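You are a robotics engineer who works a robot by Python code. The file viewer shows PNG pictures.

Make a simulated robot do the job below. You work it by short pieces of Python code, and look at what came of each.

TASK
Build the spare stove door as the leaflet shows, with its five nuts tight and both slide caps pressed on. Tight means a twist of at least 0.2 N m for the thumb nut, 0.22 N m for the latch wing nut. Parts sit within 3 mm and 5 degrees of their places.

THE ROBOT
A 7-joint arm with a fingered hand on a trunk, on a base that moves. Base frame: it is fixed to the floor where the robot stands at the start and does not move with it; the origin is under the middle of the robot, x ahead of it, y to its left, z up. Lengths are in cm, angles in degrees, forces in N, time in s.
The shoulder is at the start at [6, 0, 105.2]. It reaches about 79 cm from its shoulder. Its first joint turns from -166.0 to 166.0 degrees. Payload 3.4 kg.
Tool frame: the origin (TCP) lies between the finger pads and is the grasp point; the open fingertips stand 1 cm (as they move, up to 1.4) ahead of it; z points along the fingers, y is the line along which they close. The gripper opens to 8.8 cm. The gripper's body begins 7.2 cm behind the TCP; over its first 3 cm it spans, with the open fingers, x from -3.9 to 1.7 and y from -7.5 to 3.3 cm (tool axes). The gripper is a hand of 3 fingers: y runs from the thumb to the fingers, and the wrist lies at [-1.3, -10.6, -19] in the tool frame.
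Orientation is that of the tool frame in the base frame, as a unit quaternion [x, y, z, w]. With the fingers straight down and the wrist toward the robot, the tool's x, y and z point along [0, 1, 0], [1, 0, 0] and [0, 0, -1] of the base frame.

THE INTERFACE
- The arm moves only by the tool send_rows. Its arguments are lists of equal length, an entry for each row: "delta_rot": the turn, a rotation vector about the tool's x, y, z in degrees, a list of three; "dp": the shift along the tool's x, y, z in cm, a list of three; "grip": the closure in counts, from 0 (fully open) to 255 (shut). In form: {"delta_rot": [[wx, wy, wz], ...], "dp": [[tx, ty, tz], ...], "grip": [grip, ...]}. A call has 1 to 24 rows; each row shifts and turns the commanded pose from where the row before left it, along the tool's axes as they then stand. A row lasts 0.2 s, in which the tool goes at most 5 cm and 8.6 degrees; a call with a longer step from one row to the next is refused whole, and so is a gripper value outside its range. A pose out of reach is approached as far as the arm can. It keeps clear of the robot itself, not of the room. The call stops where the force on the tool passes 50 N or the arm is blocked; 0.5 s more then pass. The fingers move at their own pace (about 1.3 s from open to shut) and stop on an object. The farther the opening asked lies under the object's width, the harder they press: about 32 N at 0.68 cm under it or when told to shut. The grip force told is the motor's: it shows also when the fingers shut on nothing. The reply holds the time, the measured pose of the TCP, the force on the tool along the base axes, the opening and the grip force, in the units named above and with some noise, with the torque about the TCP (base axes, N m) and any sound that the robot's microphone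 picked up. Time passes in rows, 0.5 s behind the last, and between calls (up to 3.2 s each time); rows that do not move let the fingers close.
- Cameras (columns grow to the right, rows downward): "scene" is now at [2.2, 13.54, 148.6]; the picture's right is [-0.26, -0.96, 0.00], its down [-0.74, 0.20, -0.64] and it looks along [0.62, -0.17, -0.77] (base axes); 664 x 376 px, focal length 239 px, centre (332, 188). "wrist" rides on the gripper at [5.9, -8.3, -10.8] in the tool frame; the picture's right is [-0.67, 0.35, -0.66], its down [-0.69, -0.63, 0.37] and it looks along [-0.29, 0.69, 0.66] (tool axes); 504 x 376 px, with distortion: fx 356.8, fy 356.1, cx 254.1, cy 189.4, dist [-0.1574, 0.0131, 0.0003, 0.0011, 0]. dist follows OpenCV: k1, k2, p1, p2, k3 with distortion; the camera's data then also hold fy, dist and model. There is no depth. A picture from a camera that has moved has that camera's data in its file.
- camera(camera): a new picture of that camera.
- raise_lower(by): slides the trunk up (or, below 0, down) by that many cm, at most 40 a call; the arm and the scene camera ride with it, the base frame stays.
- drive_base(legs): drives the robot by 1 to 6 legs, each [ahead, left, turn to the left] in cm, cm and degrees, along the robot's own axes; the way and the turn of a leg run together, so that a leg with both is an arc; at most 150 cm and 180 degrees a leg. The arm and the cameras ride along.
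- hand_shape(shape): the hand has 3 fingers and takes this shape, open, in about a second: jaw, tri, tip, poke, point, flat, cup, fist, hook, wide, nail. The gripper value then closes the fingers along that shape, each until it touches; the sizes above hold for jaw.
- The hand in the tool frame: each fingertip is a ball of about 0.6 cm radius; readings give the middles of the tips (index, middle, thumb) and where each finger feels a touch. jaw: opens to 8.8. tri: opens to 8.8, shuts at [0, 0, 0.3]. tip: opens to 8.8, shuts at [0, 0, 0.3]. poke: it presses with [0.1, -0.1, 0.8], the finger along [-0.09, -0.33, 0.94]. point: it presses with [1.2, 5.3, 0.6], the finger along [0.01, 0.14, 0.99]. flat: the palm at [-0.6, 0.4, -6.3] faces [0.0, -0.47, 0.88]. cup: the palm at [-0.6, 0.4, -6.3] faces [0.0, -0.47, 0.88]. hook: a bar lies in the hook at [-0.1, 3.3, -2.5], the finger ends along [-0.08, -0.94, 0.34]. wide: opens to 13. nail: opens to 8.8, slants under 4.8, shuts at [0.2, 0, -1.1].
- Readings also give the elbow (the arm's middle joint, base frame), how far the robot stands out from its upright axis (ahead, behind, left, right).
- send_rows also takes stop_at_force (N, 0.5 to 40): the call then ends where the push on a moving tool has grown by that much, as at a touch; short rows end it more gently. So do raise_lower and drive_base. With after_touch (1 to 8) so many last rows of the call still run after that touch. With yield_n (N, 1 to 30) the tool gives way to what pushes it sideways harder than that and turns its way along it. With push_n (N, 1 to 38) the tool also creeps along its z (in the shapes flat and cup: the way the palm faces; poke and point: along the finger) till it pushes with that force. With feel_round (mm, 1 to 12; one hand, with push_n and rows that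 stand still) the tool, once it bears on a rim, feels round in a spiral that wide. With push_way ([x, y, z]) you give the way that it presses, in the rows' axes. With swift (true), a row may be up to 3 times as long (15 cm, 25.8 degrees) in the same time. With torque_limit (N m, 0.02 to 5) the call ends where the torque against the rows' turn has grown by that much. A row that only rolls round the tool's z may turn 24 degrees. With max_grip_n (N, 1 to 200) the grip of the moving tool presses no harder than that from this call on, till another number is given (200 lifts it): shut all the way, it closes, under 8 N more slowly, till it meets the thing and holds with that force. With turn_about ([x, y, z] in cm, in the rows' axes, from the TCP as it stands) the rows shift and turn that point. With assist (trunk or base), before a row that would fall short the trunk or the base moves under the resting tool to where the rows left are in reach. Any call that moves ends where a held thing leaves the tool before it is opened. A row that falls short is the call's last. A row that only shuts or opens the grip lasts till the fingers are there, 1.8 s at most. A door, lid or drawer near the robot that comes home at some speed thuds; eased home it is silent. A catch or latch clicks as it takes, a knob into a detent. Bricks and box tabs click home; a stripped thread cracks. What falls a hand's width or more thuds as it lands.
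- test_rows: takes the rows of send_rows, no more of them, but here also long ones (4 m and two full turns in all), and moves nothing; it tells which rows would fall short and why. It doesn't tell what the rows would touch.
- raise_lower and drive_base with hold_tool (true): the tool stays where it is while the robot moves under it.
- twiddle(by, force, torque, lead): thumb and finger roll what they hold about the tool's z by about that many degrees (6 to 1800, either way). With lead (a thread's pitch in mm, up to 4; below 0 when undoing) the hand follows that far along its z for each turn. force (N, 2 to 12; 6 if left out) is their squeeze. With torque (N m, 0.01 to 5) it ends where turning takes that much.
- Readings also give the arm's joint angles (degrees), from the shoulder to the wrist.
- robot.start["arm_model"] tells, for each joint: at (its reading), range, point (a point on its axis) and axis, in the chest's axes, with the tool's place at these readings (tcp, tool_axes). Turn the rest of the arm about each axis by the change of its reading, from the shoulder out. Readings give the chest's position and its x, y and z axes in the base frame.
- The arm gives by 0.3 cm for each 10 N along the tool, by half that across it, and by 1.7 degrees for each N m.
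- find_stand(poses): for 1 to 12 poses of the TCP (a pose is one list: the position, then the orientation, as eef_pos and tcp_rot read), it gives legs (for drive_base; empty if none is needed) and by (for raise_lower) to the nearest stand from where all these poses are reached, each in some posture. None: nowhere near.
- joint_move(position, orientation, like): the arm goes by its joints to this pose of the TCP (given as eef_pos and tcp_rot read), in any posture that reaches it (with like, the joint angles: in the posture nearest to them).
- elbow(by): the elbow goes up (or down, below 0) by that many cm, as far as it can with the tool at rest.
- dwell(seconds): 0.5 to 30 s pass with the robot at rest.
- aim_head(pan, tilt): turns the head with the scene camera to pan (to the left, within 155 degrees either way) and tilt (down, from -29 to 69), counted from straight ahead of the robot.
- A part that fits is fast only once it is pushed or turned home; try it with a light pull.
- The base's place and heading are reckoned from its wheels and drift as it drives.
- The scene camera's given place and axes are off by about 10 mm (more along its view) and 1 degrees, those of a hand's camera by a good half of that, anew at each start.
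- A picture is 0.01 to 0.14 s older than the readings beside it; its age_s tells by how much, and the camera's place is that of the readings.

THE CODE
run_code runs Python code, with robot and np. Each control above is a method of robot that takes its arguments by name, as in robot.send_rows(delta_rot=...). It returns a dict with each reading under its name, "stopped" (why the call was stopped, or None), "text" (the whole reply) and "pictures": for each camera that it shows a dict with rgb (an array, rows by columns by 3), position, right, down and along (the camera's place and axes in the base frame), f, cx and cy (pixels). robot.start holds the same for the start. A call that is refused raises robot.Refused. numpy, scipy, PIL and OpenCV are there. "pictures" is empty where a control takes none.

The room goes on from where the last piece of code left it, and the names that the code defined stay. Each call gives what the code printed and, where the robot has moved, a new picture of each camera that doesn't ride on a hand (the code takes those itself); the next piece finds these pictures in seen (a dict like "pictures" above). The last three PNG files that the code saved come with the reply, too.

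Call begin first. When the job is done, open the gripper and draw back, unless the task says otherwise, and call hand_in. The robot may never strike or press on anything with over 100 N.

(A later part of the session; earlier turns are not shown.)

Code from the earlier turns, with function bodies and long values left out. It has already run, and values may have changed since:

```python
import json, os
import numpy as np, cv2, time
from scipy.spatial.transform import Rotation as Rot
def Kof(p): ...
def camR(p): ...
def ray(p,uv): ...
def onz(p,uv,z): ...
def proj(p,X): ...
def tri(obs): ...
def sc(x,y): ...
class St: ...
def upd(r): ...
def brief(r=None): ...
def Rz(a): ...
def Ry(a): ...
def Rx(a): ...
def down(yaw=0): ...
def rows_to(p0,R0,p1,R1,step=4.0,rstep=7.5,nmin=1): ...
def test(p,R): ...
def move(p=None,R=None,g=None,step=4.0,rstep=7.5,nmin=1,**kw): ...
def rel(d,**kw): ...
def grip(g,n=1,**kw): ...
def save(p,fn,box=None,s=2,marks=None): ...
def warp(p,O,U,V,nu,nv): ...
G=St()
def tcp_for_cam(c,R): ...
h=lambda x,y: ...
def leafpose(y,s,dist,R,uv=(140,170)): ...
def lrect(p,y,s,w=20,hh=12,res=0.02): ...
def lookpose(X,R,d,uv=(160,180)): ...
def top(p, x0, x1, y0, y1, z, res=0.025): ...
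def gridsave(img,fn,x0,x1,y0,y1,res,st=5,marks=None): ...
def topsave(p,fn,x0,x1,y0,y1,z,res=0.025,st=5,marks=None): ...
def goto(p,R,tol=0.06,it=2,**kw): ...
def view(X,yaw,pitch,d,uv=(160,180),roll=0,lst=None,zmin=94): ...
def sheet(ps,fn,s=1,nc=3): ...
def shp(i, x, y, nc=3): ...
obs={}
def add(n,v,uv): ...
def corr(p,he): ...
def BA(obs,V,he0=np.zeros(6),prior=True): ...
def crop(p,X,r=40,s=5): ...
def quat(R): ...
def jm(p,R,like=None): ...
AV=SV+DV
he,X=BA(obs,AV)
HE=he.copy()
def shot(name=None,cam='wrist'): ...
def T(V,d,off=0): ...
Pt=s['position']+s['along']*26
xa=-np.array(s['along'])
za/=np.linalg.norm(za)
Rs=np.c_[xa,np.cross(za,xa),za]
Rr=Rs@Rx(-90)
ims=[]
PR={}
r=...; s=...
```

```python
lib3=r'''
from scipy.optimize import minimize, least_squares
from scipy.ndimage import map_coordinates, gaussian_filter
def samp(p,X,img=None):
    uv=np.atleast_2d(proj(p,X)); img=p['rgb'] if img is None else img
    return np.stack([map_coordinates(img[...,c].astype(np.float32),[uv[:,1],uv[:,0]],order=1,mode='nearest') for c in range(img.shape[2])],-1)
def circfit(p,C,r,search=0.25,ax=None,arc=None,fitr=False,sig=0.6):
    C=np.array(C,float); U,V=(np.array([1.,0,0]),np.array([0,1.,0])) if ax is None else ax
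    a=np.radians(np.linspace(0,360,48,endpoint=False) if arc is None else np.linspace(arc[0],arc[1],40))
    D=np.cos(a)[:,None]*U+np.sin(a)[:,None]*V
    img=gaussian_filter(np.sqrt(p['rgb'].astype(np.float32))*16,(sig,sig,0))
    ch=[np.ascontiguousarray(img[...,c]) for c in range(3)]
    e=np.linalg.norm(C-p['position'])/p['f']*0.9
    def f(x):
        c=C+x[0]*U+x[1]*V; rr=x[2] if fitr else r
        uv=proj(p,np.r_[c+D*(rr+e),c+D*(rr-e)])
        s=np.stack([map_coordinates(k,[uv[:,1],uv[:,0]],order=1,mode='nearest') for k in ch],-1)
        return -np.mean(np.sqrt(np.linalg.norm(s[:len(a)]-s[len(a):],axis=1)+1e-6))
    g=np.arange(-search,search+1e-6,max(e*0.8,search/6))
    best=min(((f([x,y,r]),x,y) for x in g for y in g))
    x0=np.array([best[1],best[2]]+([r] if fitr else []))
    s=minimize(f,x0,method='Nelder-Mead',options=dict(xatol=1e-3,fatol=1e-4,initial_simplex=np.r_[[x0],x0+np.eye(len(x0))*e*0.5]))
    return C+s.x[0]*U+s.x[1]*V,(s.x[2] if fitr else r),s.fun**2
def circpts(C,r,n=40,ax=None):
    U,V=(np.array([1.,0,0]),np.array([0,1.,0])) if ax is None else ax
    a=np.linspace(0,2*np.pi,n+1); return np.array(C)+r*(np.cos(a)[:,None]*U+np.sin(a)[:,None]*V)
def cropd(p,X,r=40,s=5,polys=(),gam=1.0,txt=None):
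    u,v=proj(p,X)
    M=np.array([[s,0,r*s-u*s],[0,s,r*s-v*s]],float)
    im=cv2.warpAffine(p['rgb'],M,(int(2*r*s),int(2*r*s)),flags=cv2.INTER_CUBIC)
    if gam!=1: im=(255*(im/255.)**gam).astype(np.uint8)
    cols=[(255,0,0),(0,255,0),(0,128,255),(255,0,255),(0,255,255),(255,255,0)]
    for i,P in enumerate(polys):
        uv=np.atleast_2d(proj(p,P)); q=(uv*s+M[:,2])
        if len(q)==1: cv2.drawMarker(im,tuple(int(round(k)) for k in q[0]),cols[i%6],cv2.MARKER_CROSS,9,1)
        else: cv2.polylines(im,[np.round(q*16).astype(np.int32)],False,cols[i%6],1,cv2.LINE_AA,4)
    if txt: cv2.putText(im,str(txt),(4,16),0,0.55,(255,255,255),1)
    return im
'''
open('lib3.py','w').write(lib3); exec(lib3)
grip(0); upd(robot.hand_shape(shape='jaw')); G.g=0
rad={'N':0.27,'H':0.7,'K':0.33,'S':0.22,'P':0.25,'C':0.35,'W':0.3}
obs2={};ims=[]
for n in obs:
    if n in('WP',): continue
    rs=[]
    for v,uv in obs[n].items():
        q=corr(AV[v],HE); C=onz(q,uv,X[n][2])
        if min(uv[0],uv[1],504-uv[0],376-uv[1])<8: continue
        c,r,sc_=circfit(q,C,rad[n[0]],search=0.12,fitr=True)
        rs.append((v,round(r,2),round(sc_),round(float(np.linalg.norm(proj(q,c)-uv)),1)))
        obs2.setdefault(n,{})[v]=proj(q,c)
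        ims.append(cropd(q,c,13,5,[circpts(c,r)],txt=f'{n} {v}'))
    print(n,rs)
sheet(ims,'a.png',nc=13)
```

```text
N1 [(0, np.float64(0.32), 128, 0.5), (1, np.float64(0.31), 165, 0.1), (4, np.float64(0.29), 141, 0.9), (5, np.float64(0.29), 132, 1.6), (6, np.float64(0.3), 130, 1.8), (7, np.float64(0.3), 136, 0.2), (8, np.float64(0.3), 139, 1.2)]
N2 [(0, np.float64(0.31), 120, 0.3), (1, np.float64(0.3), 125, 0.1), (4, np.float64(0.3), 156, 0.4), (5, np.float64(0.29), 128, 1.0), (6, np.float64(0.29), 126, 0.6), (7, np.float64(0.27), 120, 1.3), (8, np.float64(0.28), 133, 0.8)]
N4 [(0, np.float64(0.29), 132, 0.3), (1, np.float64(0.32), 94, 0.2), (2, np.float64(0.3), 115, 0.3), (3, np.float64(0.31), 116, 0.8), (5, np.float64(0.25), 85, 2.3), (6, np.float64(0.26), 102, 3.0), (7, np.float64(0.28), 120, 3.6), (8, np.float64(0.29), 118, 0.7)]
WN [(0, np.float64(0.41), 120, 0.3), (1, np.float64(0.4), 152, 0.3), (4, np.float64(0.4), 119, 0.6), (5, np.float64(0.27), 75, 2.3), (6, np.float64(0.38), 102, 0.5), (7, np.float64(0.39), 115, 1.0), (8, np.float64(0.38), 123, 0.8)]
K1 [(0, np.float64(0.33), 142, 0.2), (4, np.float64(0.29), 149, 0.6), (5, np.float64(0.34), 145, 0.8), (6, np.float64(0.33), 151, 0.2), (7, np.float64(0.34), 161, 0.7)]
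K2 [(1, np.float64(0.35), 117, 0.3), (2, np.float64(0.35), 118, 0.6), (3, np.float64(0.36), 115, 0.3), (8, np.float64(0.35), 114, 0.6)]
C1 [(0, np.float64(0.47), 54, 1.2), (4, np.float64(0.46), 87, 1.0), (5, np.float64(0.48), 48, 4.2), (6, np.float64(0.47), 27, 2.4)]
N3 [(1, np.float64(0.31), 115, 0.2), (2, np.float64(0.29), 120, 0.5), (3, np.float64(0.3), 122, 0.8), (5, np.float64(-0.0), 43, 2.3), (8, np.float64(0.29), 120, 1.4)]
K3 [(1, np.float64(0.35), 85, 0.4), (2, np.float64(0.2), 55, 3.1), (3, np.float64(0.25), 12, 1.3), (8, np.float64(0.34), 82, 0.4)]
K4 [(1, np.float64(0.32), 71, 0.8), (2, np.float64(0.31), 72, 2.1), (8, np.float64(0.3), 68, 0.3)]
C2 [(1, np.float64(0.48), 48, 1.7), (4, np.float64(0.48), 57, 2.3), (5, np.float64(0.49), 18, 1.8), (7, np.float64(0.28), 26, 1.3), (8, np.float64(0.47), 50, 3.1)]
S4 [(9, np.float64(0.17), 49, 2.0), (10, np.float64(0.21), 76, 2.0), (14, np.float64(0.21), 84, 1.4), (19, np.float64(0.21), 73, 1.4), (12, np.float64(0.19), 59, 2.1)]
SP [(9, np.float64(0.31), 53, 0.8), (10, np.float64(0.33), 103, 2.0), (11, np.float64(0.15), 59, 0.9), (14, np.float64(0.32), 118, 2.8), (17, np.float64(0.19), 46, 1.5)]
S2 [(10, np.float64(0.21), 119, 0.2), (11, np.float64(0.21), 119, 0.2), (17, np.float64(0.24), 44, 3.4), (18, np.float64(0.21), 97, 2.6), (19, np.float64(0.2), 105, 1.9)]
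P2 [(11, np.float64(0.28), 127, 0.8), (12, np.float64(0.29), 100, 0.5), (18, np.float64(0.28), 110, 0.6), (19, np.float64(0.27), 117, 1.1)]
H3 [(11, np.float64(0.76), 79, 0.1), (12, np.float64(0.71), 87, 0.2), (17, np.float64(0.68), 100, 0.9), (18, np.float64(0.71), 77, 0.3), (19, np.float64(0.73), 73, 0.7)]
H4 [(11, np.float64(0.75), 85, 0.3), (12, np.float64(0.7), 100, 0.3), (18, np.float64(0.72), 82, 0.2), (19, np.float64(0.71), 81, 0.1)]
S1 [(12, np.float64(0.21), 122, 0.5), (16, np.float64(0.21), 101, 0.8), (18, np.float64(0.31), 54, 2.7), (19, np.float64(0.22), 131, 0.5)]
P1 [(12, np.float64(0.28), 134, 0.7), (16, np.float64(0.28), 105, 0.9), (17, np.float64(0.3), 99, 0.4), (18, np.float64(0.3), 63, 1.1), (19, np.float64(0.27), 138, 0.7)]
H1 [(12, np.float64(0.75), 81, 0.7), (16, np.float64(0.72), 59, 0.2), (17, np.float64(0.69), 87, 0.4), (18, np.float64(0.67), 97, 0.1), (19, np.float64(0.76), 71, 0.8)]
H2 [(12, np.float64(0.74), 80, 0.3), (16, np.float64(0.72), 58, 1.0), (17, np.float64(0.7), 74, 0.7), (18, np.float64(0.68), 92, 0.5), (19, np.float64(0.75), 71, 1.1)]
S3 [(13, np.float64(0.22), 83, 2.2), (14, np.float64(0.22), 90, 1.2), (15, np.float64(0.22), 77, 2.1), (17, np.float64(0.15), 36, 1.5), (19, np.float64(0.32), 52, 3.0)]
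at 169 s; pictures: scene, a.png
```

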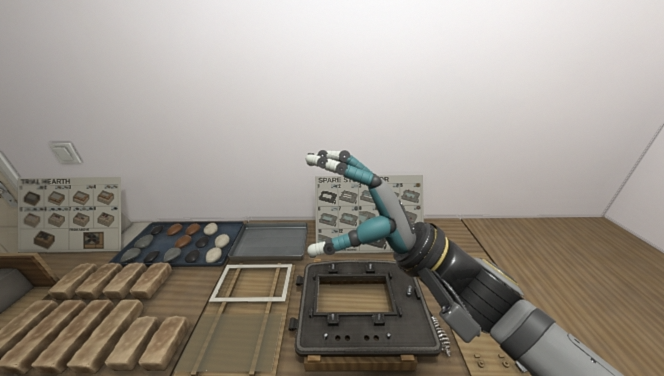

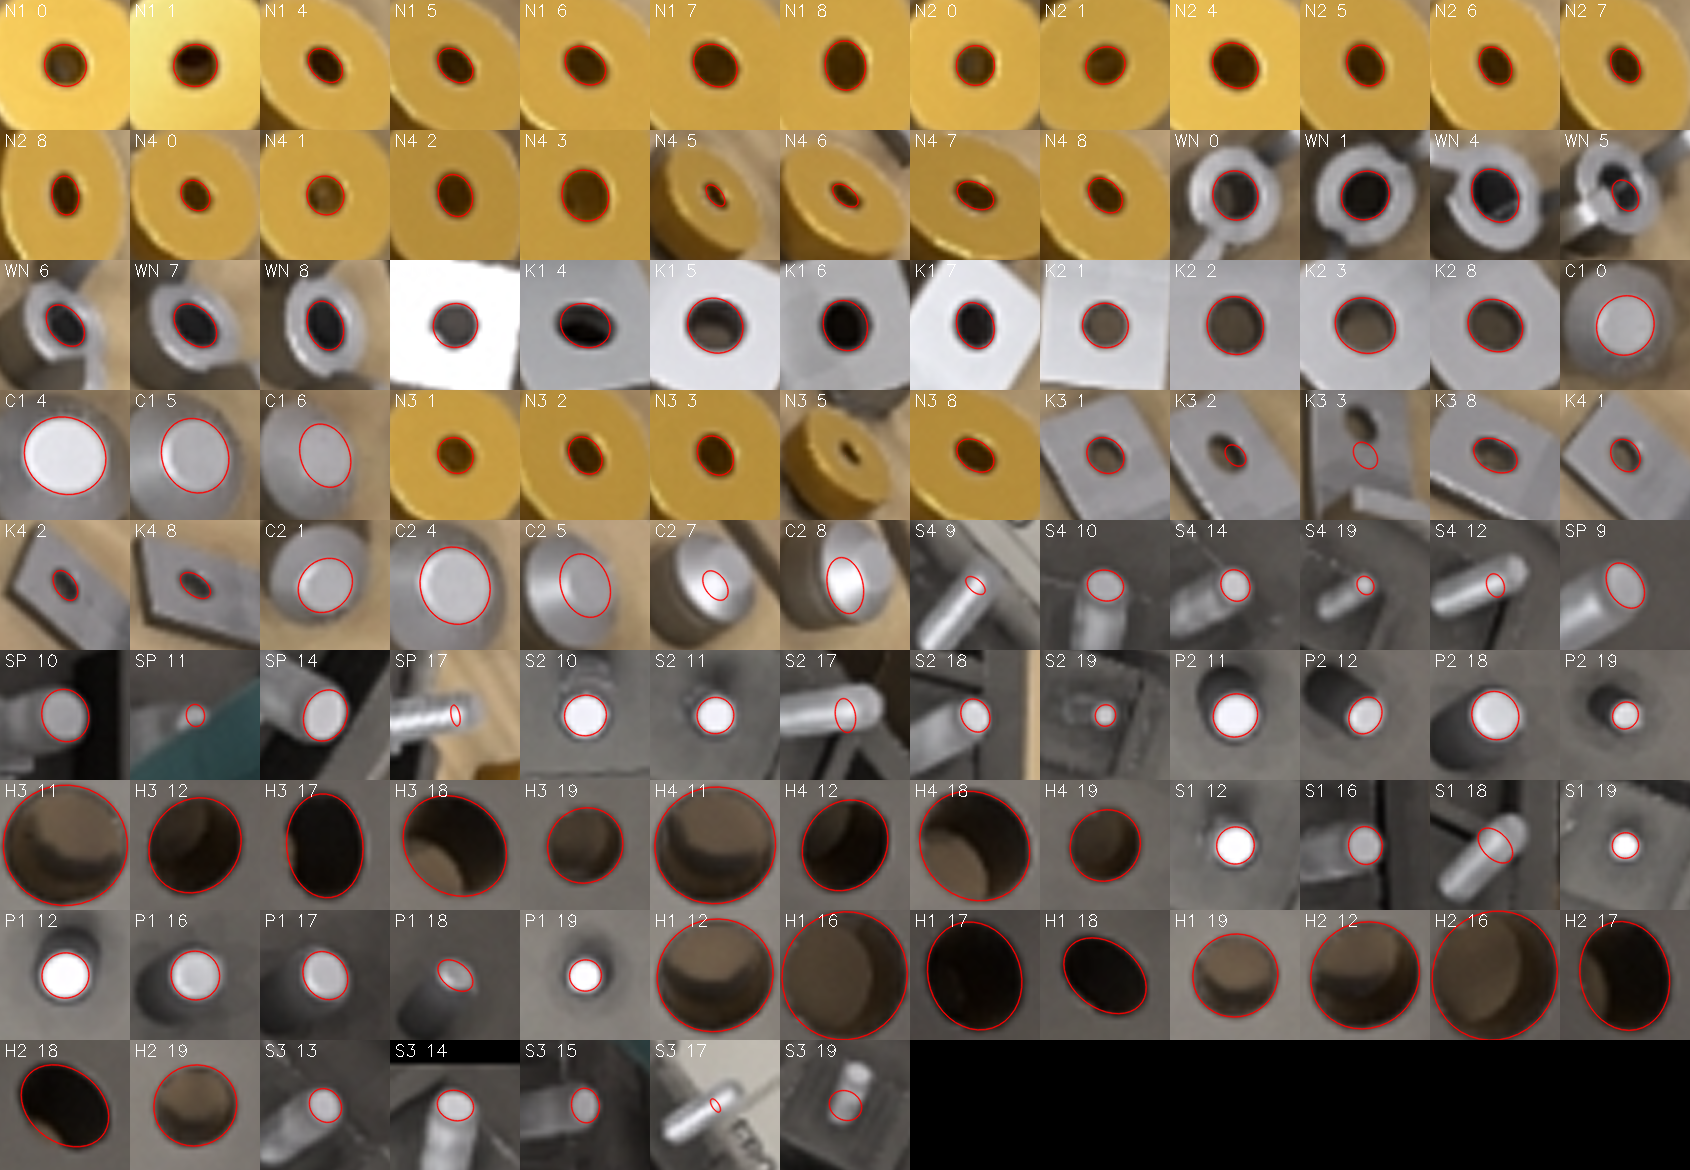

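```python
for n,v in [('WN',5),('N3',5),('K3',2),('K3',3),('C2',7),('S4',9),('S4',12),('SP',11),('SP',17),('S2',17),('S1',18),('S3',17),('S3',19)]: obs2[n].pop(v)
Q=[[53.9,23.6,6.0,82.5,1.1,67.9,-28.7],[42.2,48.5,6.2,42.1,-2.4,83.2,-18.0],[47.5,26.5,13.9,91.9,8.6,26.5,-23.9],[57.2,57.4,29.1,44.9,9.7,64.4,-67.1],[76.7,56.1,32.6,48.4,10.2,84.7,-97.5],[96.2,20.8,34.1,103.5,31.0,46.6,-84.8],[91.9,-6.7,39.5,132.1,27.2,17.9,-29.6],[123.4,-34.7,82.8,127.3,16.7,30.6,34.4],[152.0,-28.7,113.0,109.4,18.1,25.7,17.9],
[4.7,-9.7,-11.3,129.5,18.7,25.7,-30.5],[7.9,5.3,4.4,104.8,-12.7,56.6,42.1],[8.4,4.1,6.4,105.2,-2.5,63.9,18.7],[-3.2,8.2,14.4,100.3,-7.0,66.3,39.7],[-2.2,22.9,15.0,82.8,-12.2,59.0,20.1],[10.3,20.1,12.9,86.3,-5.2,57.5,3.5],
[8.7,30.0,29.0,78.3,1.8,52.4,-36.5],[17.5,1.1,34.4,113.5,20.0,44.2,-44.9],[21.3,-30.8,43.8,138.9,24.7,29.3,-3.1],[3.7,-1.8,-12.1,118.2,41.6,60.9,-95.7],[1.9,-0.2,15.7,86.9,-9.6,79.1,34.4]]
for p,q in zip(AV,Q): p['q']=np.array(q)
AM=robot.start['arm_model']; A_at=np.array(AM['at']);A_pt=np.array(AM['point']);A_ax=np.array(AM['axis']);A_ax/=np.linalg.norm(A_ax,axis=1)[:,None]
A_rg=np.array(AM['range'])
def FK(q,full=False):
    R=np.eye(3);t=np.zeros(3);ax=[];pt=[]
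    for i in range(7):
        ax.append(R@A_ax[i]);pt.append(R@A_pt[i]+t)
        Ri=Rot.from_rotvec(A_ax[i]*(q[i]-A_at[i]),degrees=True).as_matrix()
        t=t+R@(A_pt[i]-Ri@A_pt[i]);R=R@Ri
    P=R@np.array(AM['tcp'])+t; Rt=R@np.array(AM['tool_axes']).T
    return (P,Rt,np.array(ax),np.array(pt)) if full else (P,Rt)
ch=np.array([7.59,0.01,105.2])
for p in AV:
    P,Rt,p['ax'],p['pt']=FK(p['q'],True); p['pt']=p['pt']+ch
    print(P+ch-p['tcp'],Rot.from_matrix(Rt@p['Rt'].T).as_rotvec(degrees=True), p['Rt'].T@(p['position']-p['tcp']))
def corr2(p,x):
    q=dict(p); M=camR(p); o=np.array(p['position'])
    o=o+M@x[:3]; M=M@Rot.from_rotvec(x[3:6],degrees=True).as_matrix()
    q['f']=p['f']*(1+x[6]/100); q['fy']=p['fy']*(1+x[6]/100); q['cx']=p['cx']+x[7]; q['cy']=p['cy']+x[8]
    q['dist']=np.array(p['dist'])+[x[9]/100,0,0,0,0]
    w=np.radians(x[10:17])
    o=o+sum(w[i]*np.cross(p['ax'][i],o-p['pt'][i]) for i in range(7))
    M=Rot.from_rotvec(w@p['ax']).as_matrix()@M
    q['position']=o;q['right'],q['down'],q['along']=M.T
    return q
def BA2(obs,V,sig,verbose=False):
    names=list(obs); nh=17; sig=np.array(sig,float)
    X0=np.array([tri([(corr(V[v],HE),uv) for v,uv in obs[n].items()])[0] for n in names])
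    byv={}
    for i,n in enumerate(names):
        for v,uv in obs[n].items(): byv.setdefault(v,[]).append((i,uv))
    def res(x):
        X=x[nh:].reshape(-1,3);r=[]
        for v,l in byv.items():
            r.append((np.atleast_2d(proj(corr2(V[v],x[:nh]*sig),X[[i for i,_ in l]]))-np.array([u for _,u in l])).ravel())
        return np.r_[np.concatenate(r),x[:nh]*0.4]
    s=least_squares(res,np.r_[np.zeros(nh),X0.ravel()],loss='soft_l1')
    x=s.x[:nh]*sig; X=dict(zip(names,s.x[nh:].reshape(-1,3)))
    print('rms',s.fun[:-nh].std().round(2),x)
    if verbose:
        for v,l in sorted(byv.items()):
            r=np.atleast_2d(proj(corr2(V[v],x),s.x[nh:].reshape(-1,3)[[i for i,_ in l]]))-np.array([u for _,u in l]); print(v,len(l),r.mean(0),r.std(0))
    return x,X
e=1e-6
x1,X1=BA2(obs2,AV,[.5]*3+[.5]*3+[e]*4+[e]*7,True)
x2,X2=BA2(obs2,AV,[.5]*3+[.5]*3+[1,3,3,1]+[e]*7)
x3,X3=BA2(obs2,AV,[.5]*3+[.5]*3+[e]*4+[.3]*7,True)
x4,X4=BA2(obs2,AV,[.5]*3+[.5]*3+[1,3,3,1]+[.3]*7)
for n in X1: print(n,X1[n],X3[n])
```

```text
[-0.09  0.07 -0.02] [-0.02  0.07  0.01] [  5.85  -8.29 -10.67]
[-0.03 -0.    0.04] [-0.02  0.07 -0.05] [  5.82  -8.36 -10.86]
[-0.09  0.12 -0.08] [-0.03  0.16  0.03] [  5.84  -8.31 -10.74]
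[-0.07  0.03  0.03] [ 0.13 -0.01 -0.02] [  5.73  -8.42 -10.91]
[-0.06  0.13  0.03] [-0.01 -0.    0.11] [  5.88  -8.35 -10.73]
[-0.04  0.1  -0.07] [0.17 0.06 0.05] [  5.93  -8.39 -10.72]
[-0.12  0.08 -0.04] [0.02 0.1  0.06] [  5.87  -8.33 -10.79]
[-0.09  0.02 -0.08] [ 0.03  0.1  -0.15] [  5.8   -8.24 -10.79]
[-0.19  0.02 -0.11] [ 0.22  0.23 -0.02] [  5.78  -8.38 -10.74]
[-0.03 -0.05 -0.11] [ 0.11  0.06 -0.08] [  5.81  -8.23 -10.73]
[-0.15 -0.04  0.11] [-0.07  0.09  0.02] [  5.82  -8.36 -10.9 ]
[-0.    0.13 -0.04] [0.04 0.07 0.06] [  5.89  -8.31 -10.81]
[-0.13 -0.08 -0.1 ] [ 0.04 -0.04 -0.  ] [  5.82  -8.32 -10.68]
[-0.13 -0.05 -0.01] [ 0.11 -0.02 -0.06] [  5.79  -8.5  -10.72]
[-0.06 -0.01 -0.08] [ 0.09  0.24 -0.04] [  5.78  -8.25 -10.9 ]
[-0.07 -0.01 -0.03] [ 0.18  0.08 -0.16] [  5.9   -8.31 -10.74]
[-0.05 -0.05 -0.01] [0.04 0.14 0.12] [  5.77  -8.41 -10.83]
[-0.06 -0.07  0.03] [ 0.12  0.11 -0.07] [  5.9   -8.3  -10.87]
[-0.08 -0.05 -0.09] [-0.03  0.14  0.06] [  5.86  -8.4  -10.71]
[-0.12 -0.01 -0.12] [0.14 0.08 0.01] [  5.9   -8.31 -10.66]
rms 0.93 [-0.6  -0.26  0.03  0.13  0.49  0.51  0.    0.   -0.   -0.   -0.    0.   -0.   -0.    0.    0.   -0.  ]
0 6 [-0.21  0.53] [0.22 0.26]
1 9 [ 0.05 -0.23] [0.4  0.55]
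2 4 [-0.55  0.49] [0.16 0.12]
3 3 [-0.53 -0.35] [0.06 0.4 ]
4 6 [-0.01 -0.97] [0.39 0.46]
5 6 [0.75 0.79] [0.55 0.07]
6 6 [-0.49  1.33] [0.41 0.26]
7 5 [-1.65 -0.95] [0.2  0.47]
8 9 [ 1.28 -1.3 ] [1.47 1.31]
9 1 [2.1  0.08] [0. 0.]
10 3 [0.04 0.41] [0.11 0.51]
11 4 [-1.1  -0.54] [0.24 0.27]
12 7 [0.27 0.19] [0.2  0.11]
13 1 [ 0.7  -1.07] [0. 0.]
14 3 [-0.87  0.41] [0.11 0.9 ]
15 1 [0.25 0.01] [0. 0.]
16 4 [ 0.6  -1.36] [0.52 0.26]
17 4 [-0.27  1.49] [0.09 0.17]
18 7 [0.16 0.39] [0.09 0.49]
19 9 [0.31 0.  ] [0.14 0.23]
rms 0.92 [-0.61 -0.27 -0.02  0.64  0.01  0.58  0.31 -3.1  -3.48 -0.14 -0.    0.   -0.   -0.    0.   -0.    0.  ]
rms 0.78 [-0.56 -0.27 -0.04  0.13  0.63  0.41 -0.   -0.   -0.    0.   -0.01  0.16 -0.05 -0.02  0.03 -0.12 -0.02]
0 6 [-0.14  0.72] [0.26 0.29]
1 9 [ 0.08 -0.07] [0.5  0.42]
2 4 [ 0.15 -0.26] [0.11 0.24]
3 3 [-0.07 -0.55] [0.12 0.37]
4 6 [-0.01 -0.75] [0.28 0.45]
5 6 [0.82 0.49] [0.71 0.15]
6 6 [-0.6   0.75] [0.5  0.27]
7 5 [-1.53 -0.8 ] [0.31 0.21]
8 9 [ 0.59 -0.37] [1.04 1.61]
9 1 [1.43 0.09] [0. 0.]
10 3 [0.11 0.01] [0.16 0.51]
11 4 [-1.07 -0.63] [0.24 0.24]
12 7 [0.44 0.06] [0.18 0.19]
13 1 [ 0.82 -1.38] [0. 0.]
14 3 [-1.06  0.34] [0.09 0.55]
15 1 [0.02 0.14] [0. 0.]
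16 4 [ 0.32 -0.63] [0.35 0.14]
17 4 [-0.21  1.67] [0.05 0.26]
18 7 [-0.01  0.07] [0.12 0.53]
19 9 [ 0.17 -0.07] [0.19 0.13]
rms 0.78 [-0.58 -0.28 -0.03  0.5   0.54  0.47  0.04 -0.78 -2.61 -0.2  -0.01  0.16 -0.05 -0.01  0.04 -0.13 -0.04]
N1 [ 49.87 -28.48  87.34] [ 49.91 -28.6   87.36]
N2 [ 45.48 -33.7   87.34] [ 45.51 -33.82  87.38]
N4 [ 62.08 -32.82  87.32] [ 62.09 -32.91  87.39]
WN [ 50.77 -35.57  87.  ] [ 50.8  -35.67  87.07]
K1 [ 41.28 -30.65  86.82] [ 41.31 -30.76  86.84]
K2 [ 60.1  -25.53  86.1 ] [ 60.11 -25.64  86.16]
C1 [ 41.67 -34.69  87.44] [ 41.7  -34.79  87.47]
N3 [ 67.2  -30.09  87.14] [ 67.19 -30.18  87.24]
K3 [ 72.36 -27.68  86.15] [ 72.26 -27.71  86.5 ]
K4 [ 74.83 -35.77  86.23] [ 74.69 -35.74  86.53]
C2 [ 46.17 -39.12  87.35] [ 46.2  -39.21  87.39]
S4 [66.59  3.95 94.65] [66.65  3.9  94.61]
SP [57.51 -5.86 95.46] [57.58 -5.96 95.41]
S2 [49.73  4.21 94.6 ] [49.79  4.14 94.67]
P2 [45.66  2.48 92.68] [45.74  2.4  92.71]
H3 [45.78  7.88 91.33] [45.86  7.8  91.35]
H4 [45.72  5.47 91.33] [45.8   5.39 91.35]
S1 [49.92 16.24 94.53] [49.99 16.19 94.64]
P1 [45.93 18.1  92.63] [46.02 18.04 92.66]
H1 [45.89 15.11 91.3 ] [45.98 15.05 91.32]
H2 [45.85 12.71 91.32] [45.95 12.64 91.34]
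S3 [66.75 16.02 94.46] [66.83 15.99 94.45]
at 169 s; pictures: none, as the robot has not moved
```

```python
CPn=np.mean([p['Rt'].T@(p['position']-p['tcp']) for p in AV],0)
CRn=Rot.from_matrix([p['Rt'].T@camR(p) for p in AV]).mean().as_matrix()
print(CPn,CRn, np.std([Rot.from_matrix(CRn.T@p['Rt'].T@camR(p)).as_rotvec(degrees=True) for p in AV],0))
def variant(p,wts):
    P,Rt=FK(p['q']); P=P+ch+[0.08,-0.02,0.04]; Rt=Rot.from_rotvec([-.06,-.09,0],degrees=True).as_matrix()@Rt
    cs=[np.array(p['position']),p['tcp']+p['Rt']@CPn,P+Rt@CPn]; Ms=[camR(p),p['Rt']@CRn,Rt@CRn]
    q=dict(p); wts=np.array(wts,float)/sum(wts)
    q['position']=wts@np.array(cs); q['right'],q['down'],q['along']=Rot.from_matrix(Ms).mean(wts).as_matrix().T
    return q
for wts in [(1,0,0),(0,1,0),(0,0,1),(1,1,0),(1,1,1),(1,0,1)]:
    print(wts,end=' '); BA2(obs2,[variant(p,wts) for p in AV],[.5]*3+[.5]*3+[e]*4+[e]*7)
```

```text
[  5.84  -8.34 -10.77] [[-0.67 -0.69 -0.28]
 [ 0.35 -0.63  0.69]
 [-0.66  0.37  0.66]] [0.07 0.09 0.09]
(1, 0, 0) rms 0.93 [-0.6  -0.26  0.03  0.13  0.49  0.51 -0.    0.    0.   -0.   -0.    0.   -0.    0.   -0.   -0.    0.  ]
(0, 1, 0) rms 0.79 [-0.3  -0.28 -0.02  0.23 -0.06  0.36 -0.    0.    0.   -0.    0.    0.    0.   -0.    0.   -0.    0.  ]
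(0, 0, 1) rms 0.64 [-0.5  -0.21  0.14  0.36  0.06  0.38 -0.    0.    0.    0.    0.    0.   -0.   -0.   -0.   -0.    0.  ]
(1, 1, 0) rms 0.74 [-0.44 -0.27  0.01  0.19  0.21  0.42  0.    0.    0.   -0.   -0.    0.   -0.    0.    0.    0.    0.  ]
(1, 1, 1) rms 0.67 [-0.47 -0.25  0.05  0.24  0.17  0.41 -0.   -0.    0.    0.    0.    0.    0.   -0.    0.   -0.    0.  ]
(1, 0, 1) rms 0.72 [-0.55 -0.23  0.08  0.25  0.28  0.44  0.    0.   -0.    0.    0.    0.   -0.    0.   -0.   -0.   -0.  ]
at 169 s; pictures: none, as the robot has not moved
```

```python
AV2=[variant(p,(1,1,3)) for p in AV]
x1,X=BA2(obs2,AV2,[.5]*3+[.5]*3+[e]*4+[e]*7)
HE=x1[:6].copy()
for n in X: print(n,X[n])
CPc=CPn+CRn@HE[:3]; CRc=CRn@Rot.from_rotvec(HE[3:],degrees=True).as_matrix(); print(CPc)
lib4=r'''
def chest(r=None):
    r=r or G.r
    return np.array(r['chest position'],float),np.array(r['chest axes'],float).T
def IK(P,R,q0,c=None,w=0.02,it=60):
    c=chest() if c is None else c
    P=c[1].T@(np.array(P)-c[0]); R=c[1].T@R
    q=np.array(q0,float); q0=q.copy()
    for k in range(it):
        p,Rt,ax,pt=FK(q,True)
        err=np.r_[P-p,Rot.from_matrix(R@Rt.T).as_rotvec()*20]
        J=np.r_[np.cross(ax,p-pt).T,ax.T*20]*np.pi/180
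        Ji=J.T@np.linalg.inv(J@J.T+1e-3*np.eye(6))
        dq=Ji@err+(np.eye(7)-Ji@J)@(q0-q)*(0.3 if k<it-10 else 0)
        m=np.abs(dq).max()
        if m>20: dq*=20/m
        q=np.clip(q+dq,A_rg[:,0]+3,A_rg[:,1]-3)
    return q,np.linalg.norm(err),c[1]@pt[3]+c[0]
def IKs(P,R,c=None,n=30,seed=0):
    rs=np.random.RandomState(seed); out=[]
    for i in range(n):
        q0=rs.uniform(A_rg[:,0],A_rg[:,1])*0.6; q0[3]=90
        q,e,el=IK(P,R,q0,c,it=40)
        if e<0.05:
            mg=np.minimum(q-A_rg[:,0],A_rg[:,1]-q).min(); out.append((mg,q,el))
    out.sort(key=lambda t:-(min(t[0],40)+t[2][2]*1.0))
    return out
'''
open('lib4.py','w').write(lib4); exec(lib4)
print(chest())
for P in [[59.9,42.6,88],[51.7,10.2,92.5]]:
    for o in IKs(P,down(0))[:3]: print(P,o)
```

```text
rms 0.63 [-0.48 -0.24  0.08  0.28  0.13  0.4   0.    0.    0.   -0.    0.    0.   -0.   -0.    0.   -0.   -0.  ]
N1 [ 49.9  -28.44  87.33]
N2 [ 45.53 -33.67  87.34]
N4 [ 62.1  -32.72  87.32]
WN [ 50.83 -35.49  86.99]
K1 [ 41.3  -30.63  86.82]
K2 [ 60.05 -25.45  86.22]
C1 [ 41.69 -34.66  87.53]
N3 [ 67.11 -29.94  87.25]
K3 [ 72.29 -27.57  86.23]
K4 [ 74.79 -35.61  86.25]
C2 [ 46.22 -39.05  87.45]
S4 [66.54  4.   94.64]
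SP [57.49 -5.82 95.4 ]
S2 [49.73  4.23 94.69]
P2 [45.7   2.52 92.74]
H3 [45.77  7.89 91.39]
H4 [45.73  5.5  91.39]
S1 [49.89 16.22 94.67]
P1 [45.89 18.06 92.72]
H1 [45.86 15.09 91.39]
H2 [45.84 12.69 91.4 ]
S3 [66.65 16.01 94.67]
[  6.3   -8.3  -10.49]
(array([  7.65,   0.05, 105.31]), array([[ 1.,  0., -0.],
       [-0.,  1.,  0.],
       [ 0., -0.,  1.]]))
[59.9, 42.6, 88] (np.float64(48.91188082089658), array([-51.18,  60.6 ,  -4.07,  50.91, -32.98,  48.05,  67.88]), array([ 29.21,  18.84, 115.14]))
[59.9, 42.6, 88] (np.float64(48.91237261651239), array([-52.15,  60.68,  -6.17,  50.91, -30.74,  47.67,  67.05]), array([ 28.99,  19.03, 115.12]))
[59.9, 42.6, 88] (np.float64(48.912998291462145), array([-53.39,  60.82,  -8.84,  50.91, -27.86,  47.22,  65.97]), array([ 28.72,  19.27, 115.08]))
[51.7, 10.2, 92.5] (np.float64(14.048681358386261), array([-11.17,   2.49,   6.93, 132.95, -51.45,  14.11,  65.01]), array([ 18.11,   1.31, 131.21]))
[51.7, 10.2, 92.5] (np.float64(14.049314647817823), array([ -5.09,   2.54,  13.08, 132.95, -52.18,  14.3 ,  65.61]), array([ 18.15,   1.19, 131.2 ]))
[51.7, 10.2, 92.5] (np.float64(14.049601956952472), array([ -2.44,   2.57,  15.76, 132.95, -52.5 ,  14.38,  65.87]), array([ 18.16,   1.14, 131.2 ]))
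at 169 s; pictures: none, as the robot has not moved
```

```python
AVc=[corr(p,HE) for p in AV2]
DC=np.mean([X[k] for k in('S1','S2','S3','S4')],0); DC[2]=0; DYAW=-0.7
def dpt(a,b,z): return DC+Rz(DYAW)@np.array([a,b,z],float)
def rect(a0,a1,b0,b1,z,f=None,n=6):
    f=f or dpt; c=[(a0,b0),(a1,b0),(a1,b1),(a0,b1),(a0,b0)]; o=[]
    for i in range(4):
        for t in np.linspace(0,1,n): o.append(f(c[i][0]*(1-t)+c[i+1][0]*t,c[i][1]*(1-t)+c[i+1][1]*t,z))
    return np.array(o)
print(DC,[Rz(-DYAW)@(X[k]-DC) for k in('S1','S2','S3','S4','P1','P2','SP','H1','H2','H3','H4')])
polys=[rect(-7.1,7.1,-11.5,11.5,92.3),rect(-6.1,6.1,-10.5,10.5,92.3),rect(-9.6,-7.25,4.55,7.45,93.2),rect(-9.6,-7.25,-7.45,-4.55,93.2)]
ims=[cropd(AVc[v],dpt(a,b,92.3),70,4,polys,0.6,txt=v) for v,a,b in [(12,-7,9),(16,-7,9),(17,-7,9),(10,-7,-9),(18,-7,-9),(9,-7,-9)]]
sheet(ims,'a.png')
```

```text
[58.2  10.12  0.  ] [array([-8.39,  6.  , 94.67]), array([-8.4 , -5.99, 94.69]), array([ 8.38,  6.  , 94.67]), array([ 8.41, -6.01, 94.64]), array([-12.41,   7.8 ,  92.72]), array([-12.41,  -7.75,  92.74]), array([ -0.51, -15.95,  95.4 ]), array([-12.4 ,   4.82,  91.39]), array([-12.4 ,   2.42,  91.4 ]), array([-12.41,  -2.38,  91.39]), array([-12.41,  -4.77,  91.39])]
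at 169 s; pictures: a.png
```

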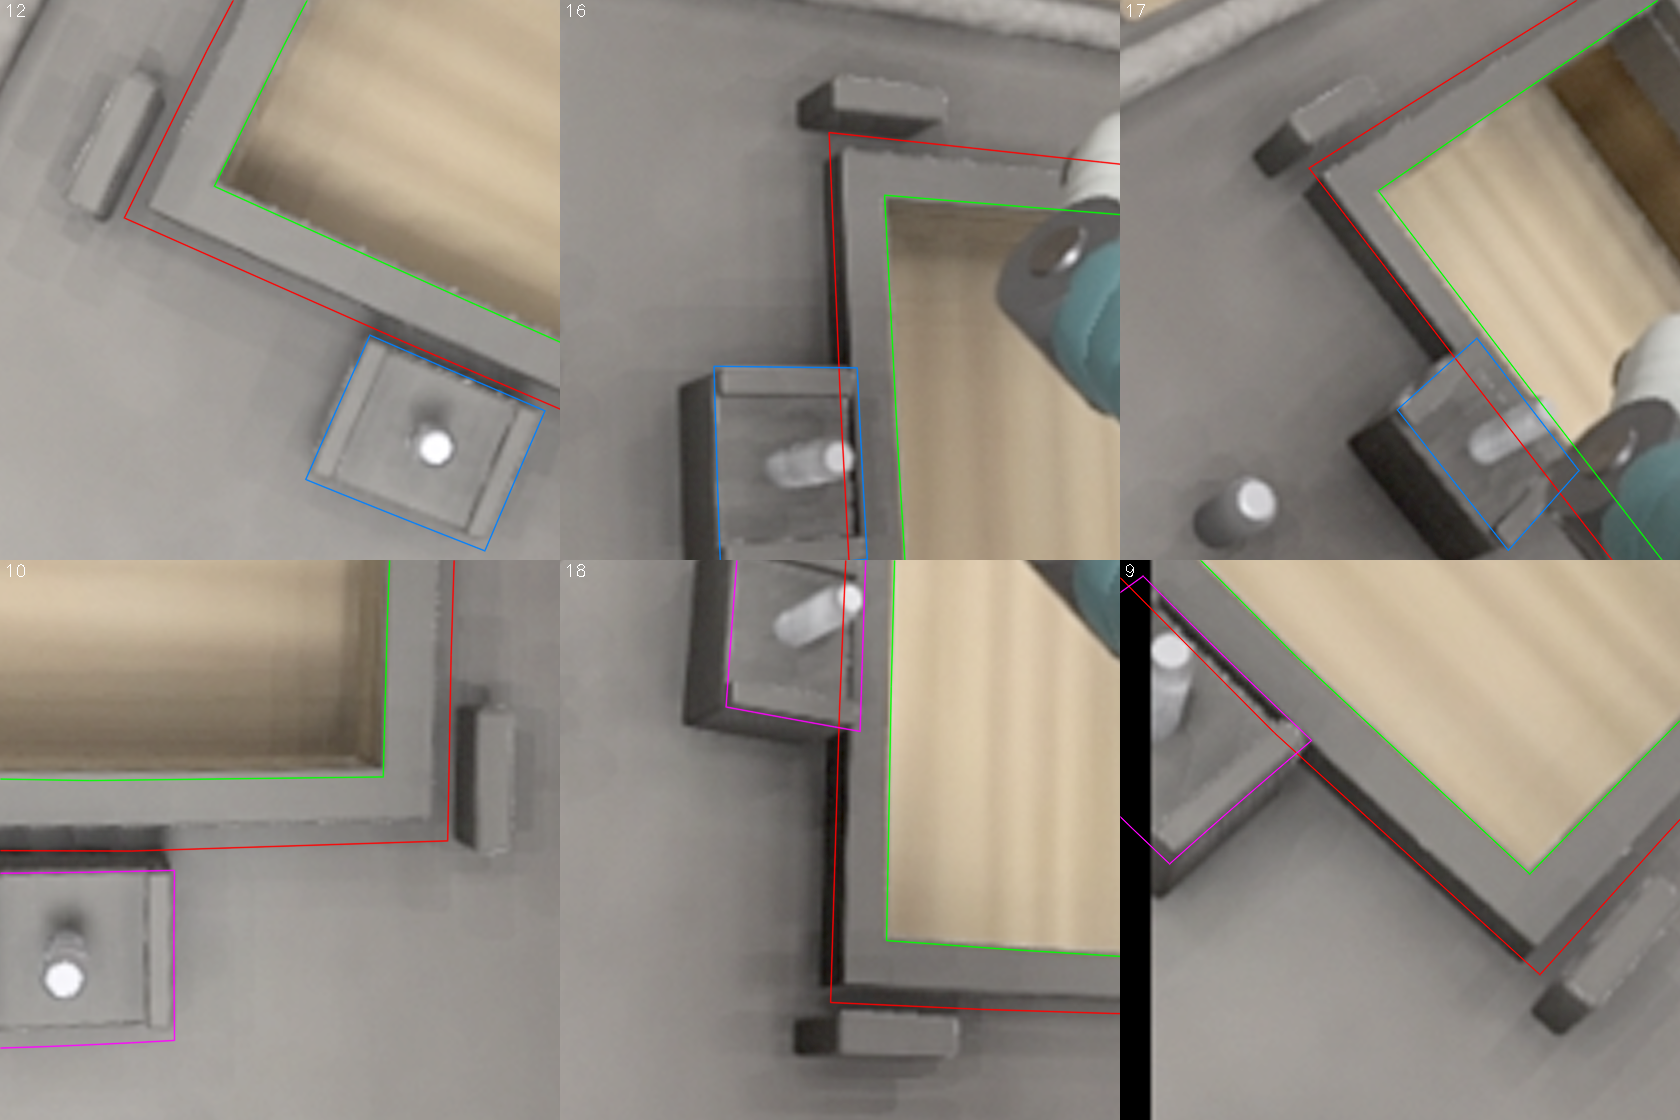

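```python
lib5=r'''
def setchest(c,R): G.c=(np.array(c,float),np.array(R,float)); G.cl=[]
def chest(r=None): return G.c
def upd(r):
    if r.get('eef_pos') is None: return r
    G.r=r; G.q=np.array(r['joint angles'],float)
    pr=np.array(r['eef_pos'],float); Rr=Rot.from_quat(r['tcp_rot']).as_matrix()
    P,Rt=FK(G.q)
    # chest implied by this reading
    cp=np.array(r['chest position'],float); cR=Rot.from_matrix(np.array(r['chest axes'],float).T).as_matrix()
    if np.linalg.norm(cp-G.c[0])>0.35 or np.degrees(Rot.from_matrix(cR@G.c[1].T).magnitude())>0.5:
        print('(chest moved)',cp-G.c[0]); G.c=(cp,cR); G.cl=[]; G.cfix=False
    if not G.cfix:
        G.cl.append((cp,cR)); G.c=(np.mean([c[0] for c in G.cl],0),Rot.from_matrix([c[1] for c in G.cl]).mean().as_matrix())
    G.pf=G.c[1]@P+G.c[0]; G.Rf=G.c[1]@Rt; G.pr=pr; G.Rr=Rr
    G.p=0.7*G.pf+0.3*pr; G.R=Rot.from_matrix([G.Rf,Rr]).mean([0.7,0.3]).as_matrix()
    G.F=np.array(r['ft_force'],float); G.T=np.array(r['torque'],float)
    return r
def shot(name=None,cam='wrist',n=1):
    r=robot.camera(camera=cam); p=r['pictures'][cam]
    if n>1:
        p['rgb']=np.mean([p['rgb']]+[robot.camera(camera=cam)['pictures'][cam]['rgb'] for i in range(n-1)],0).round().astype(np.uint8)
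    p['tcp']=G.p.copy(); p['Rt']=G.R.copy(); p['q']=G.q.copy(); p['rd']={k:v for k,v in G.r.items() if k not in('pictures','text')}
    if cam=='wrist':
        q=dict(p); w=np.array([1,1,3])/5
        q['position']=w@np.array([p['position'],G.pr+G.Rr@CPn,G.pf+G.Rf@CPn])
        q['right'],q['down'],q['along']=Rot.from_matrix([camR(p),G.Rr@CRn,G.Rf@CRn]).mean(w).as_matrix().T
        p=corr(q,HE); p['raw']=q
    if name: G.pics[name]=p
    return p
def toolcam(p):
    # the same picture with the camera posed in the tool frame
    q=dict(p); q['position']=CPc.copy(); q['right'],q['down'],q['along']=CRc.T; return q
def settle(t=0.5): return upd(robot.dwell(seconds=t))
def look(name=None,n=1): settle(); return shot(name,n=n)
def brief(r=None):
    r=r or G.r
    t=r['text'].split('\n')
    keys=('clock','tcp_rot','shape','elbow','trunk travel','robot x','stands out','chest','head pan','eef_pos')
    print('p',G.p,'|',' | '.join(l for l in t if not l.startswith(keys)))
def shape(s):
    r=upd(robot.hand_shape(shape=s)); G.g=0; return r
def g4(w): return int(round(255*(1-w/8.8)))
'''
open('lib5.py','w').write(lib5); exec(lib5)
setchest([7.67,-0.01,105.24],Rot.from_rotvec([-.06,-.09,0],degrees=True).as_matrix()); G.cfix=True
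settle()
move([48,18,118],down(20)); brief()
jm([52,36,104],down(0),[-45,30,0,85,-30,40,60])
GV2=[]
shape('fist')
view([62,42.5,87.5],0,10,32,lst=GV2,zmin=96)
view([62,35,87.5],50,0,26,lst=GV2,zmin=95)
view([62,47,87.5],20,0,26,lst=GV2,zmin=95)
sheet(GV2,'a.png')
```

```text
p [ 47.93  17.86 117.96] | ft_force: [-0.3, -0.5, -0.1] | torque: [0.01, 0.03, 0.01] | finger_gap: 8.12 | finger_force: 0.1 | fingertips: [[0.56, 4.93, 0.23], [-0.9, 5.05, 0.36], [-0.08, -5.02, 0.09]] | joint angles: [-9.8, -13.9, 14.6, 99.3, 0.3, 57.7, 5.2] | joints allow a turn about the tool's z of: [90.0, -110.0]
p [ 52.1   36.   103.94] | ft_force: [-0.5, -0.1, 0.5] | torque: [0.0, -0.04, 0.03] | finger_gap: 8.12 | finger_force: 0.1 | fingertips: [[0.56, 4.93, 0.23], [-0.9, 5.05, 0.36], [-0.08, -5.02, 0.09]] | joint angles: [-51.9, 23.6, -0.8, 81.6, -34.4, 54.8, 66.4]
0 [62, 42.5, 87.5] 0 10 [ 54.08  39.43 104.01] [-47.3, 40.1, 3.2, 53.4, -23.8, 69.8, 54.7]
1 [62, 35, 87.5] 50 0 [59.88 27.25 97.54] [-2.0, 29.7, 29.4, 88.9, 2.9, 30.9, -28.0]
2 [62, 47, 87.5] 20 0 [56.49 41.29 97.19] [-51.0, 38.6, -5.1, 71.4, -21.6, 38.4, 40.9]
at 187 s; pictures: scene, a.png
```

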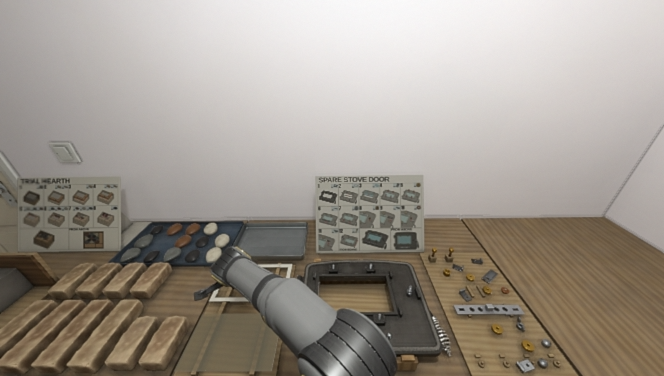

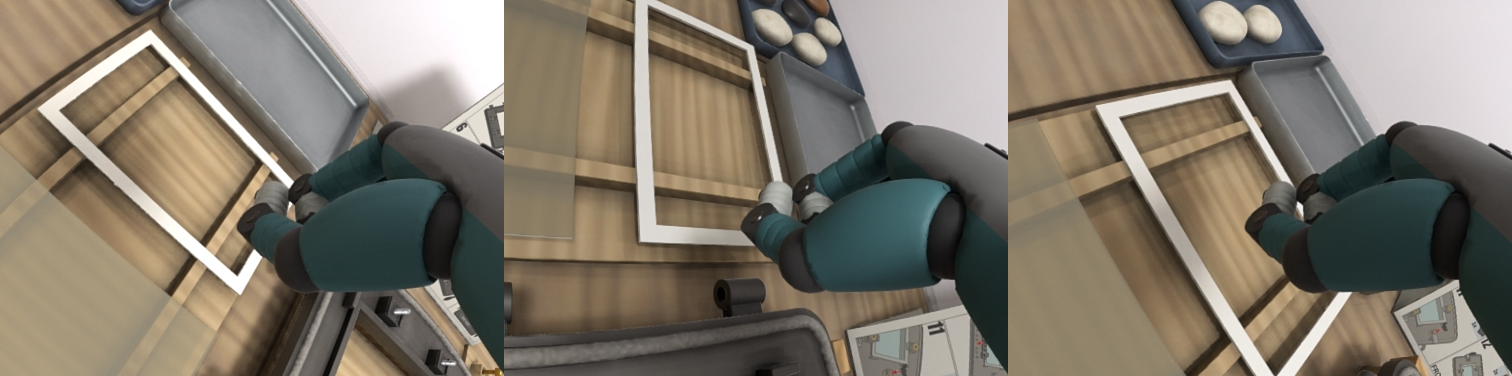

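```python
lib6=r'''
def seg(A,B,n=10,m=0.08):
    t=np.linspace(m,1-m,n)[:,None]; A=np.array(A,float);B=np.array(B,float)
    d=(B-A)/np.linalg.norm(B-A)
    return np.c_[A+(B-A)*t,np.tile(d,(n,1))]
def poly(Ps,n=10,closed=True,m=0.08):
    return np.concatenate([seg(Ps[i],Ps[(i+1)%len(Ps)],n,m) for i in range(len(Ps)-(0 if closed else 1))])
def circ(C,r,n=24,a0=0,a1=360,U=(1,0,0),V=(0,1,0)):
    a=np.radians(np.linspace(a0,a1,n,endpoint=False))[:,None];U=np.array(U,float);V=np.array(V,float)
    return np.c_[np.array(C)+r*(np.cos(a)*U+np.sin(a)*V),-np.sin(a)*U+np.cos(a)*V]
def xf(S,R,t): return np.c_[S[:,:3]@R.T+t,S[:,3:]@R.T]
def edgefit(model,x0,views,sig=None,ranges=(6,4,2.5,2),thr=6,masks=None,verbose=True,pol=None):
    x=np.array(x0,float); x0=x.copy(); sig=np.ones(len(x))*10 if sig is None else np.array(sig,float)
    ims=[[gaussian_filter(np.sqrt(p['rgb'][...,c].astype(np.float32))*16,0.6) for c in range(3)] for p in views]
    for rg in ranges:
        M=[]
        for k,p in enumerate(views):
            S=model(x,k); uv=proj(p,S[:,:3]); t=proj(p,S[:,:3]+0.01*S[:,3:])-uv; t/=np.linalg.norm(t,axis=1)[:,None]
            nr=np.c_[t[:,1],-t[:,0]]; s=np.arange(-rg-1,rg+1.01,0.25)
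            P=uv[:,None]+nr[:,None]*s[None,:,None]
            I=0
            for o in (-0.8,0,0.8):
                Q=P+t[:,None]*o
                I=I+np.stack([map_coordinates(c,[Q[...,1],Q[...,0]],order=1,mode='nearest') for c in ims[k]],-1)/3
            D=I[:,6:]-I[:,:-6]; ss=s[3:-3]
            g=np.linalg.norm(D,axis=2)
            if pol is not None: g=g*(np.sign(D.sum(2))*np.array(pol)[:,None]>=0)
            j=np.argmax(g*np.exp(-0.5*(ss/(rg*1.2))**2),1); gm=g[np.arange(len(j)),j]
            jj=np.clip(j,1,len(ss)-2); i=np.arange(len(j)); den=g[i,jj-1]-2*g[i,jj]+g[i,jj+1]
            off=ss[jj]+0.25*np.clip(0.5*(g[i,jj-1]-g[i,jj+1])/np.where(den<-1e-6,den,-1e9),-1,1)
            ok=(gm>thr)&(j==jj)&(uv[:,0]>3)&(uv[:,0]<500)&(uv[:,1]>3)&(uv[:,1]<372)&(((S[:,:3]-p['position'])@p['along'])>1)
            c=(S[:,:3]-p['position'])@camR(p); ok&=(c[:,0]**2+c[:,1]**2)<1.2*c[:,2]**2
            if masks is not None and masks[k] is not None:
                ok&=~masks[k][np.clip(uv[:,1],0,375).astype(int),np.clip(uv[:,0],0,503).astype(int)]
            M.append((ok,uv+nr*off[:,None],nr))
        def res(x):
            r=[((proj(p,model(x,k)[:,:3])-M[k][1])*M[k][2]).sum(1)[M[k][0]] for k,p in enumerate(views)]
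            return np.r_[np.concatenate(r),(x-x0)/sig]
        s=least_squares(res,x,loss='cauchy',f_scale=0.7); x=s.x
    r=s.fun[:-len(x)]
    if verbose: print('fit',np.round(x,2).tolist(),'n',len(r),'med',np.round(np.median(np.abs(r)),2),'inl',int((np.abs(r)<1).sum()))
    return x
def drawS(p,S,X=None,r=None,s=2,gam=1.0,txt=None):
    if X is None: im=cv2.resize(p['rgb'],None,fx=s,fy=s,interpolation=cv2.INTER_CUBIC); o=np.array([(s-1)/2]*2)
    else:
        im=cropd(p,X,r,s,txt=txt); o=r*s-proj(p,X)*s
    if gam!=1: im=(255*(im/255.)**gam).astype(np.uint8)
    if S is not None:
        for q in np.atleast_2d(proj(p,S[:,:3]))*s+o:
            if abs(q).max()<1e4: cv2.circle(im,(int(round(q[0]*16)),int(round(q[1]*16))),16,(255,0,0),-1,cv2.LINE_AA,4)
    return im
def pmask(pts,dil=0):
    m=np.zeros((376,504),np.uint8); cv2.fillPoly(m,[np.array(pts,np.int32)],1)
    if dil: m=cv2.dilate(m,np.ones((2*dil+1,2*dil+1),np.uint8))
    return m>0
MFIST=pmask([(233,225),(250,180),(290,172),(380,120),(504,140),(504,376),(455,300),(290,295),(270,275)],4)
def rectS(a,b,n=12): return poly([[-a,-b,0],[a,-b,0],[a,b,0],[-a,b,0]],n)
'''
open('lib6.py','w').write(lib6); exec(lib6)
def mg(x,k=0): return xf(np.r_[rectS(x[4],x[5]),rectS(x[4]-x[6],x[5]-x[7])],Rz(x[3]),x[:3])
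xg=edgefit(mg,[66.3,42.5,87.7,-0.7,7.05,11.5,1.1,1.1],GV2,masks=[MFIST]*3,thr=25)
sheet([drawS(p,mg(xg)) for p in GV2],'a.png',nc=2)
```

```text
fit [66.32, 42.49, 87.8, -0.69, 7.21, 11.68, 1.27, 1.23] n 227 med 0.18 inl 225
at 187 s; pictures: none, as the robot has not moved
```

```python
print(os.getcwd(),[(f,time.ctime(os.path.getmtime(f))) for f in os.listdir('.') if f.endswith('png')][:8])
def gf(a,b,z): return Rz(xg[3])@np.array([a,b,0])+[xg[0],xg[1],z]
polys=[rect(-7.1,7.1,-11.6,11.6,87.9,gf),rect(-6.0,6.0,-10.5,10.5,87.9,gf),rect(-7.1,7.1,-11.6,11.6,87.6,gf)]
sheet([cropd(GV2[v],gf(a,b,87.8),40,6,polys,1.3) for v,a,b in [(0,-6.5,11),(0,-6.5,-11),(1,-6.5,-11),(2,-6.5,11),(2,6.5,11),(0,6.5,11)]],'d.png')
```

```text
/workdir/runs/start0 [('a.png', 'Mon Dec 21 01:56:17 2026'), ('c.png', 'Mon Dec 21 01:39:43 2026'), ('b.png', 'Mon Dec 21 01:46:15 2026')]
at 187 s; pictures: d.png
```

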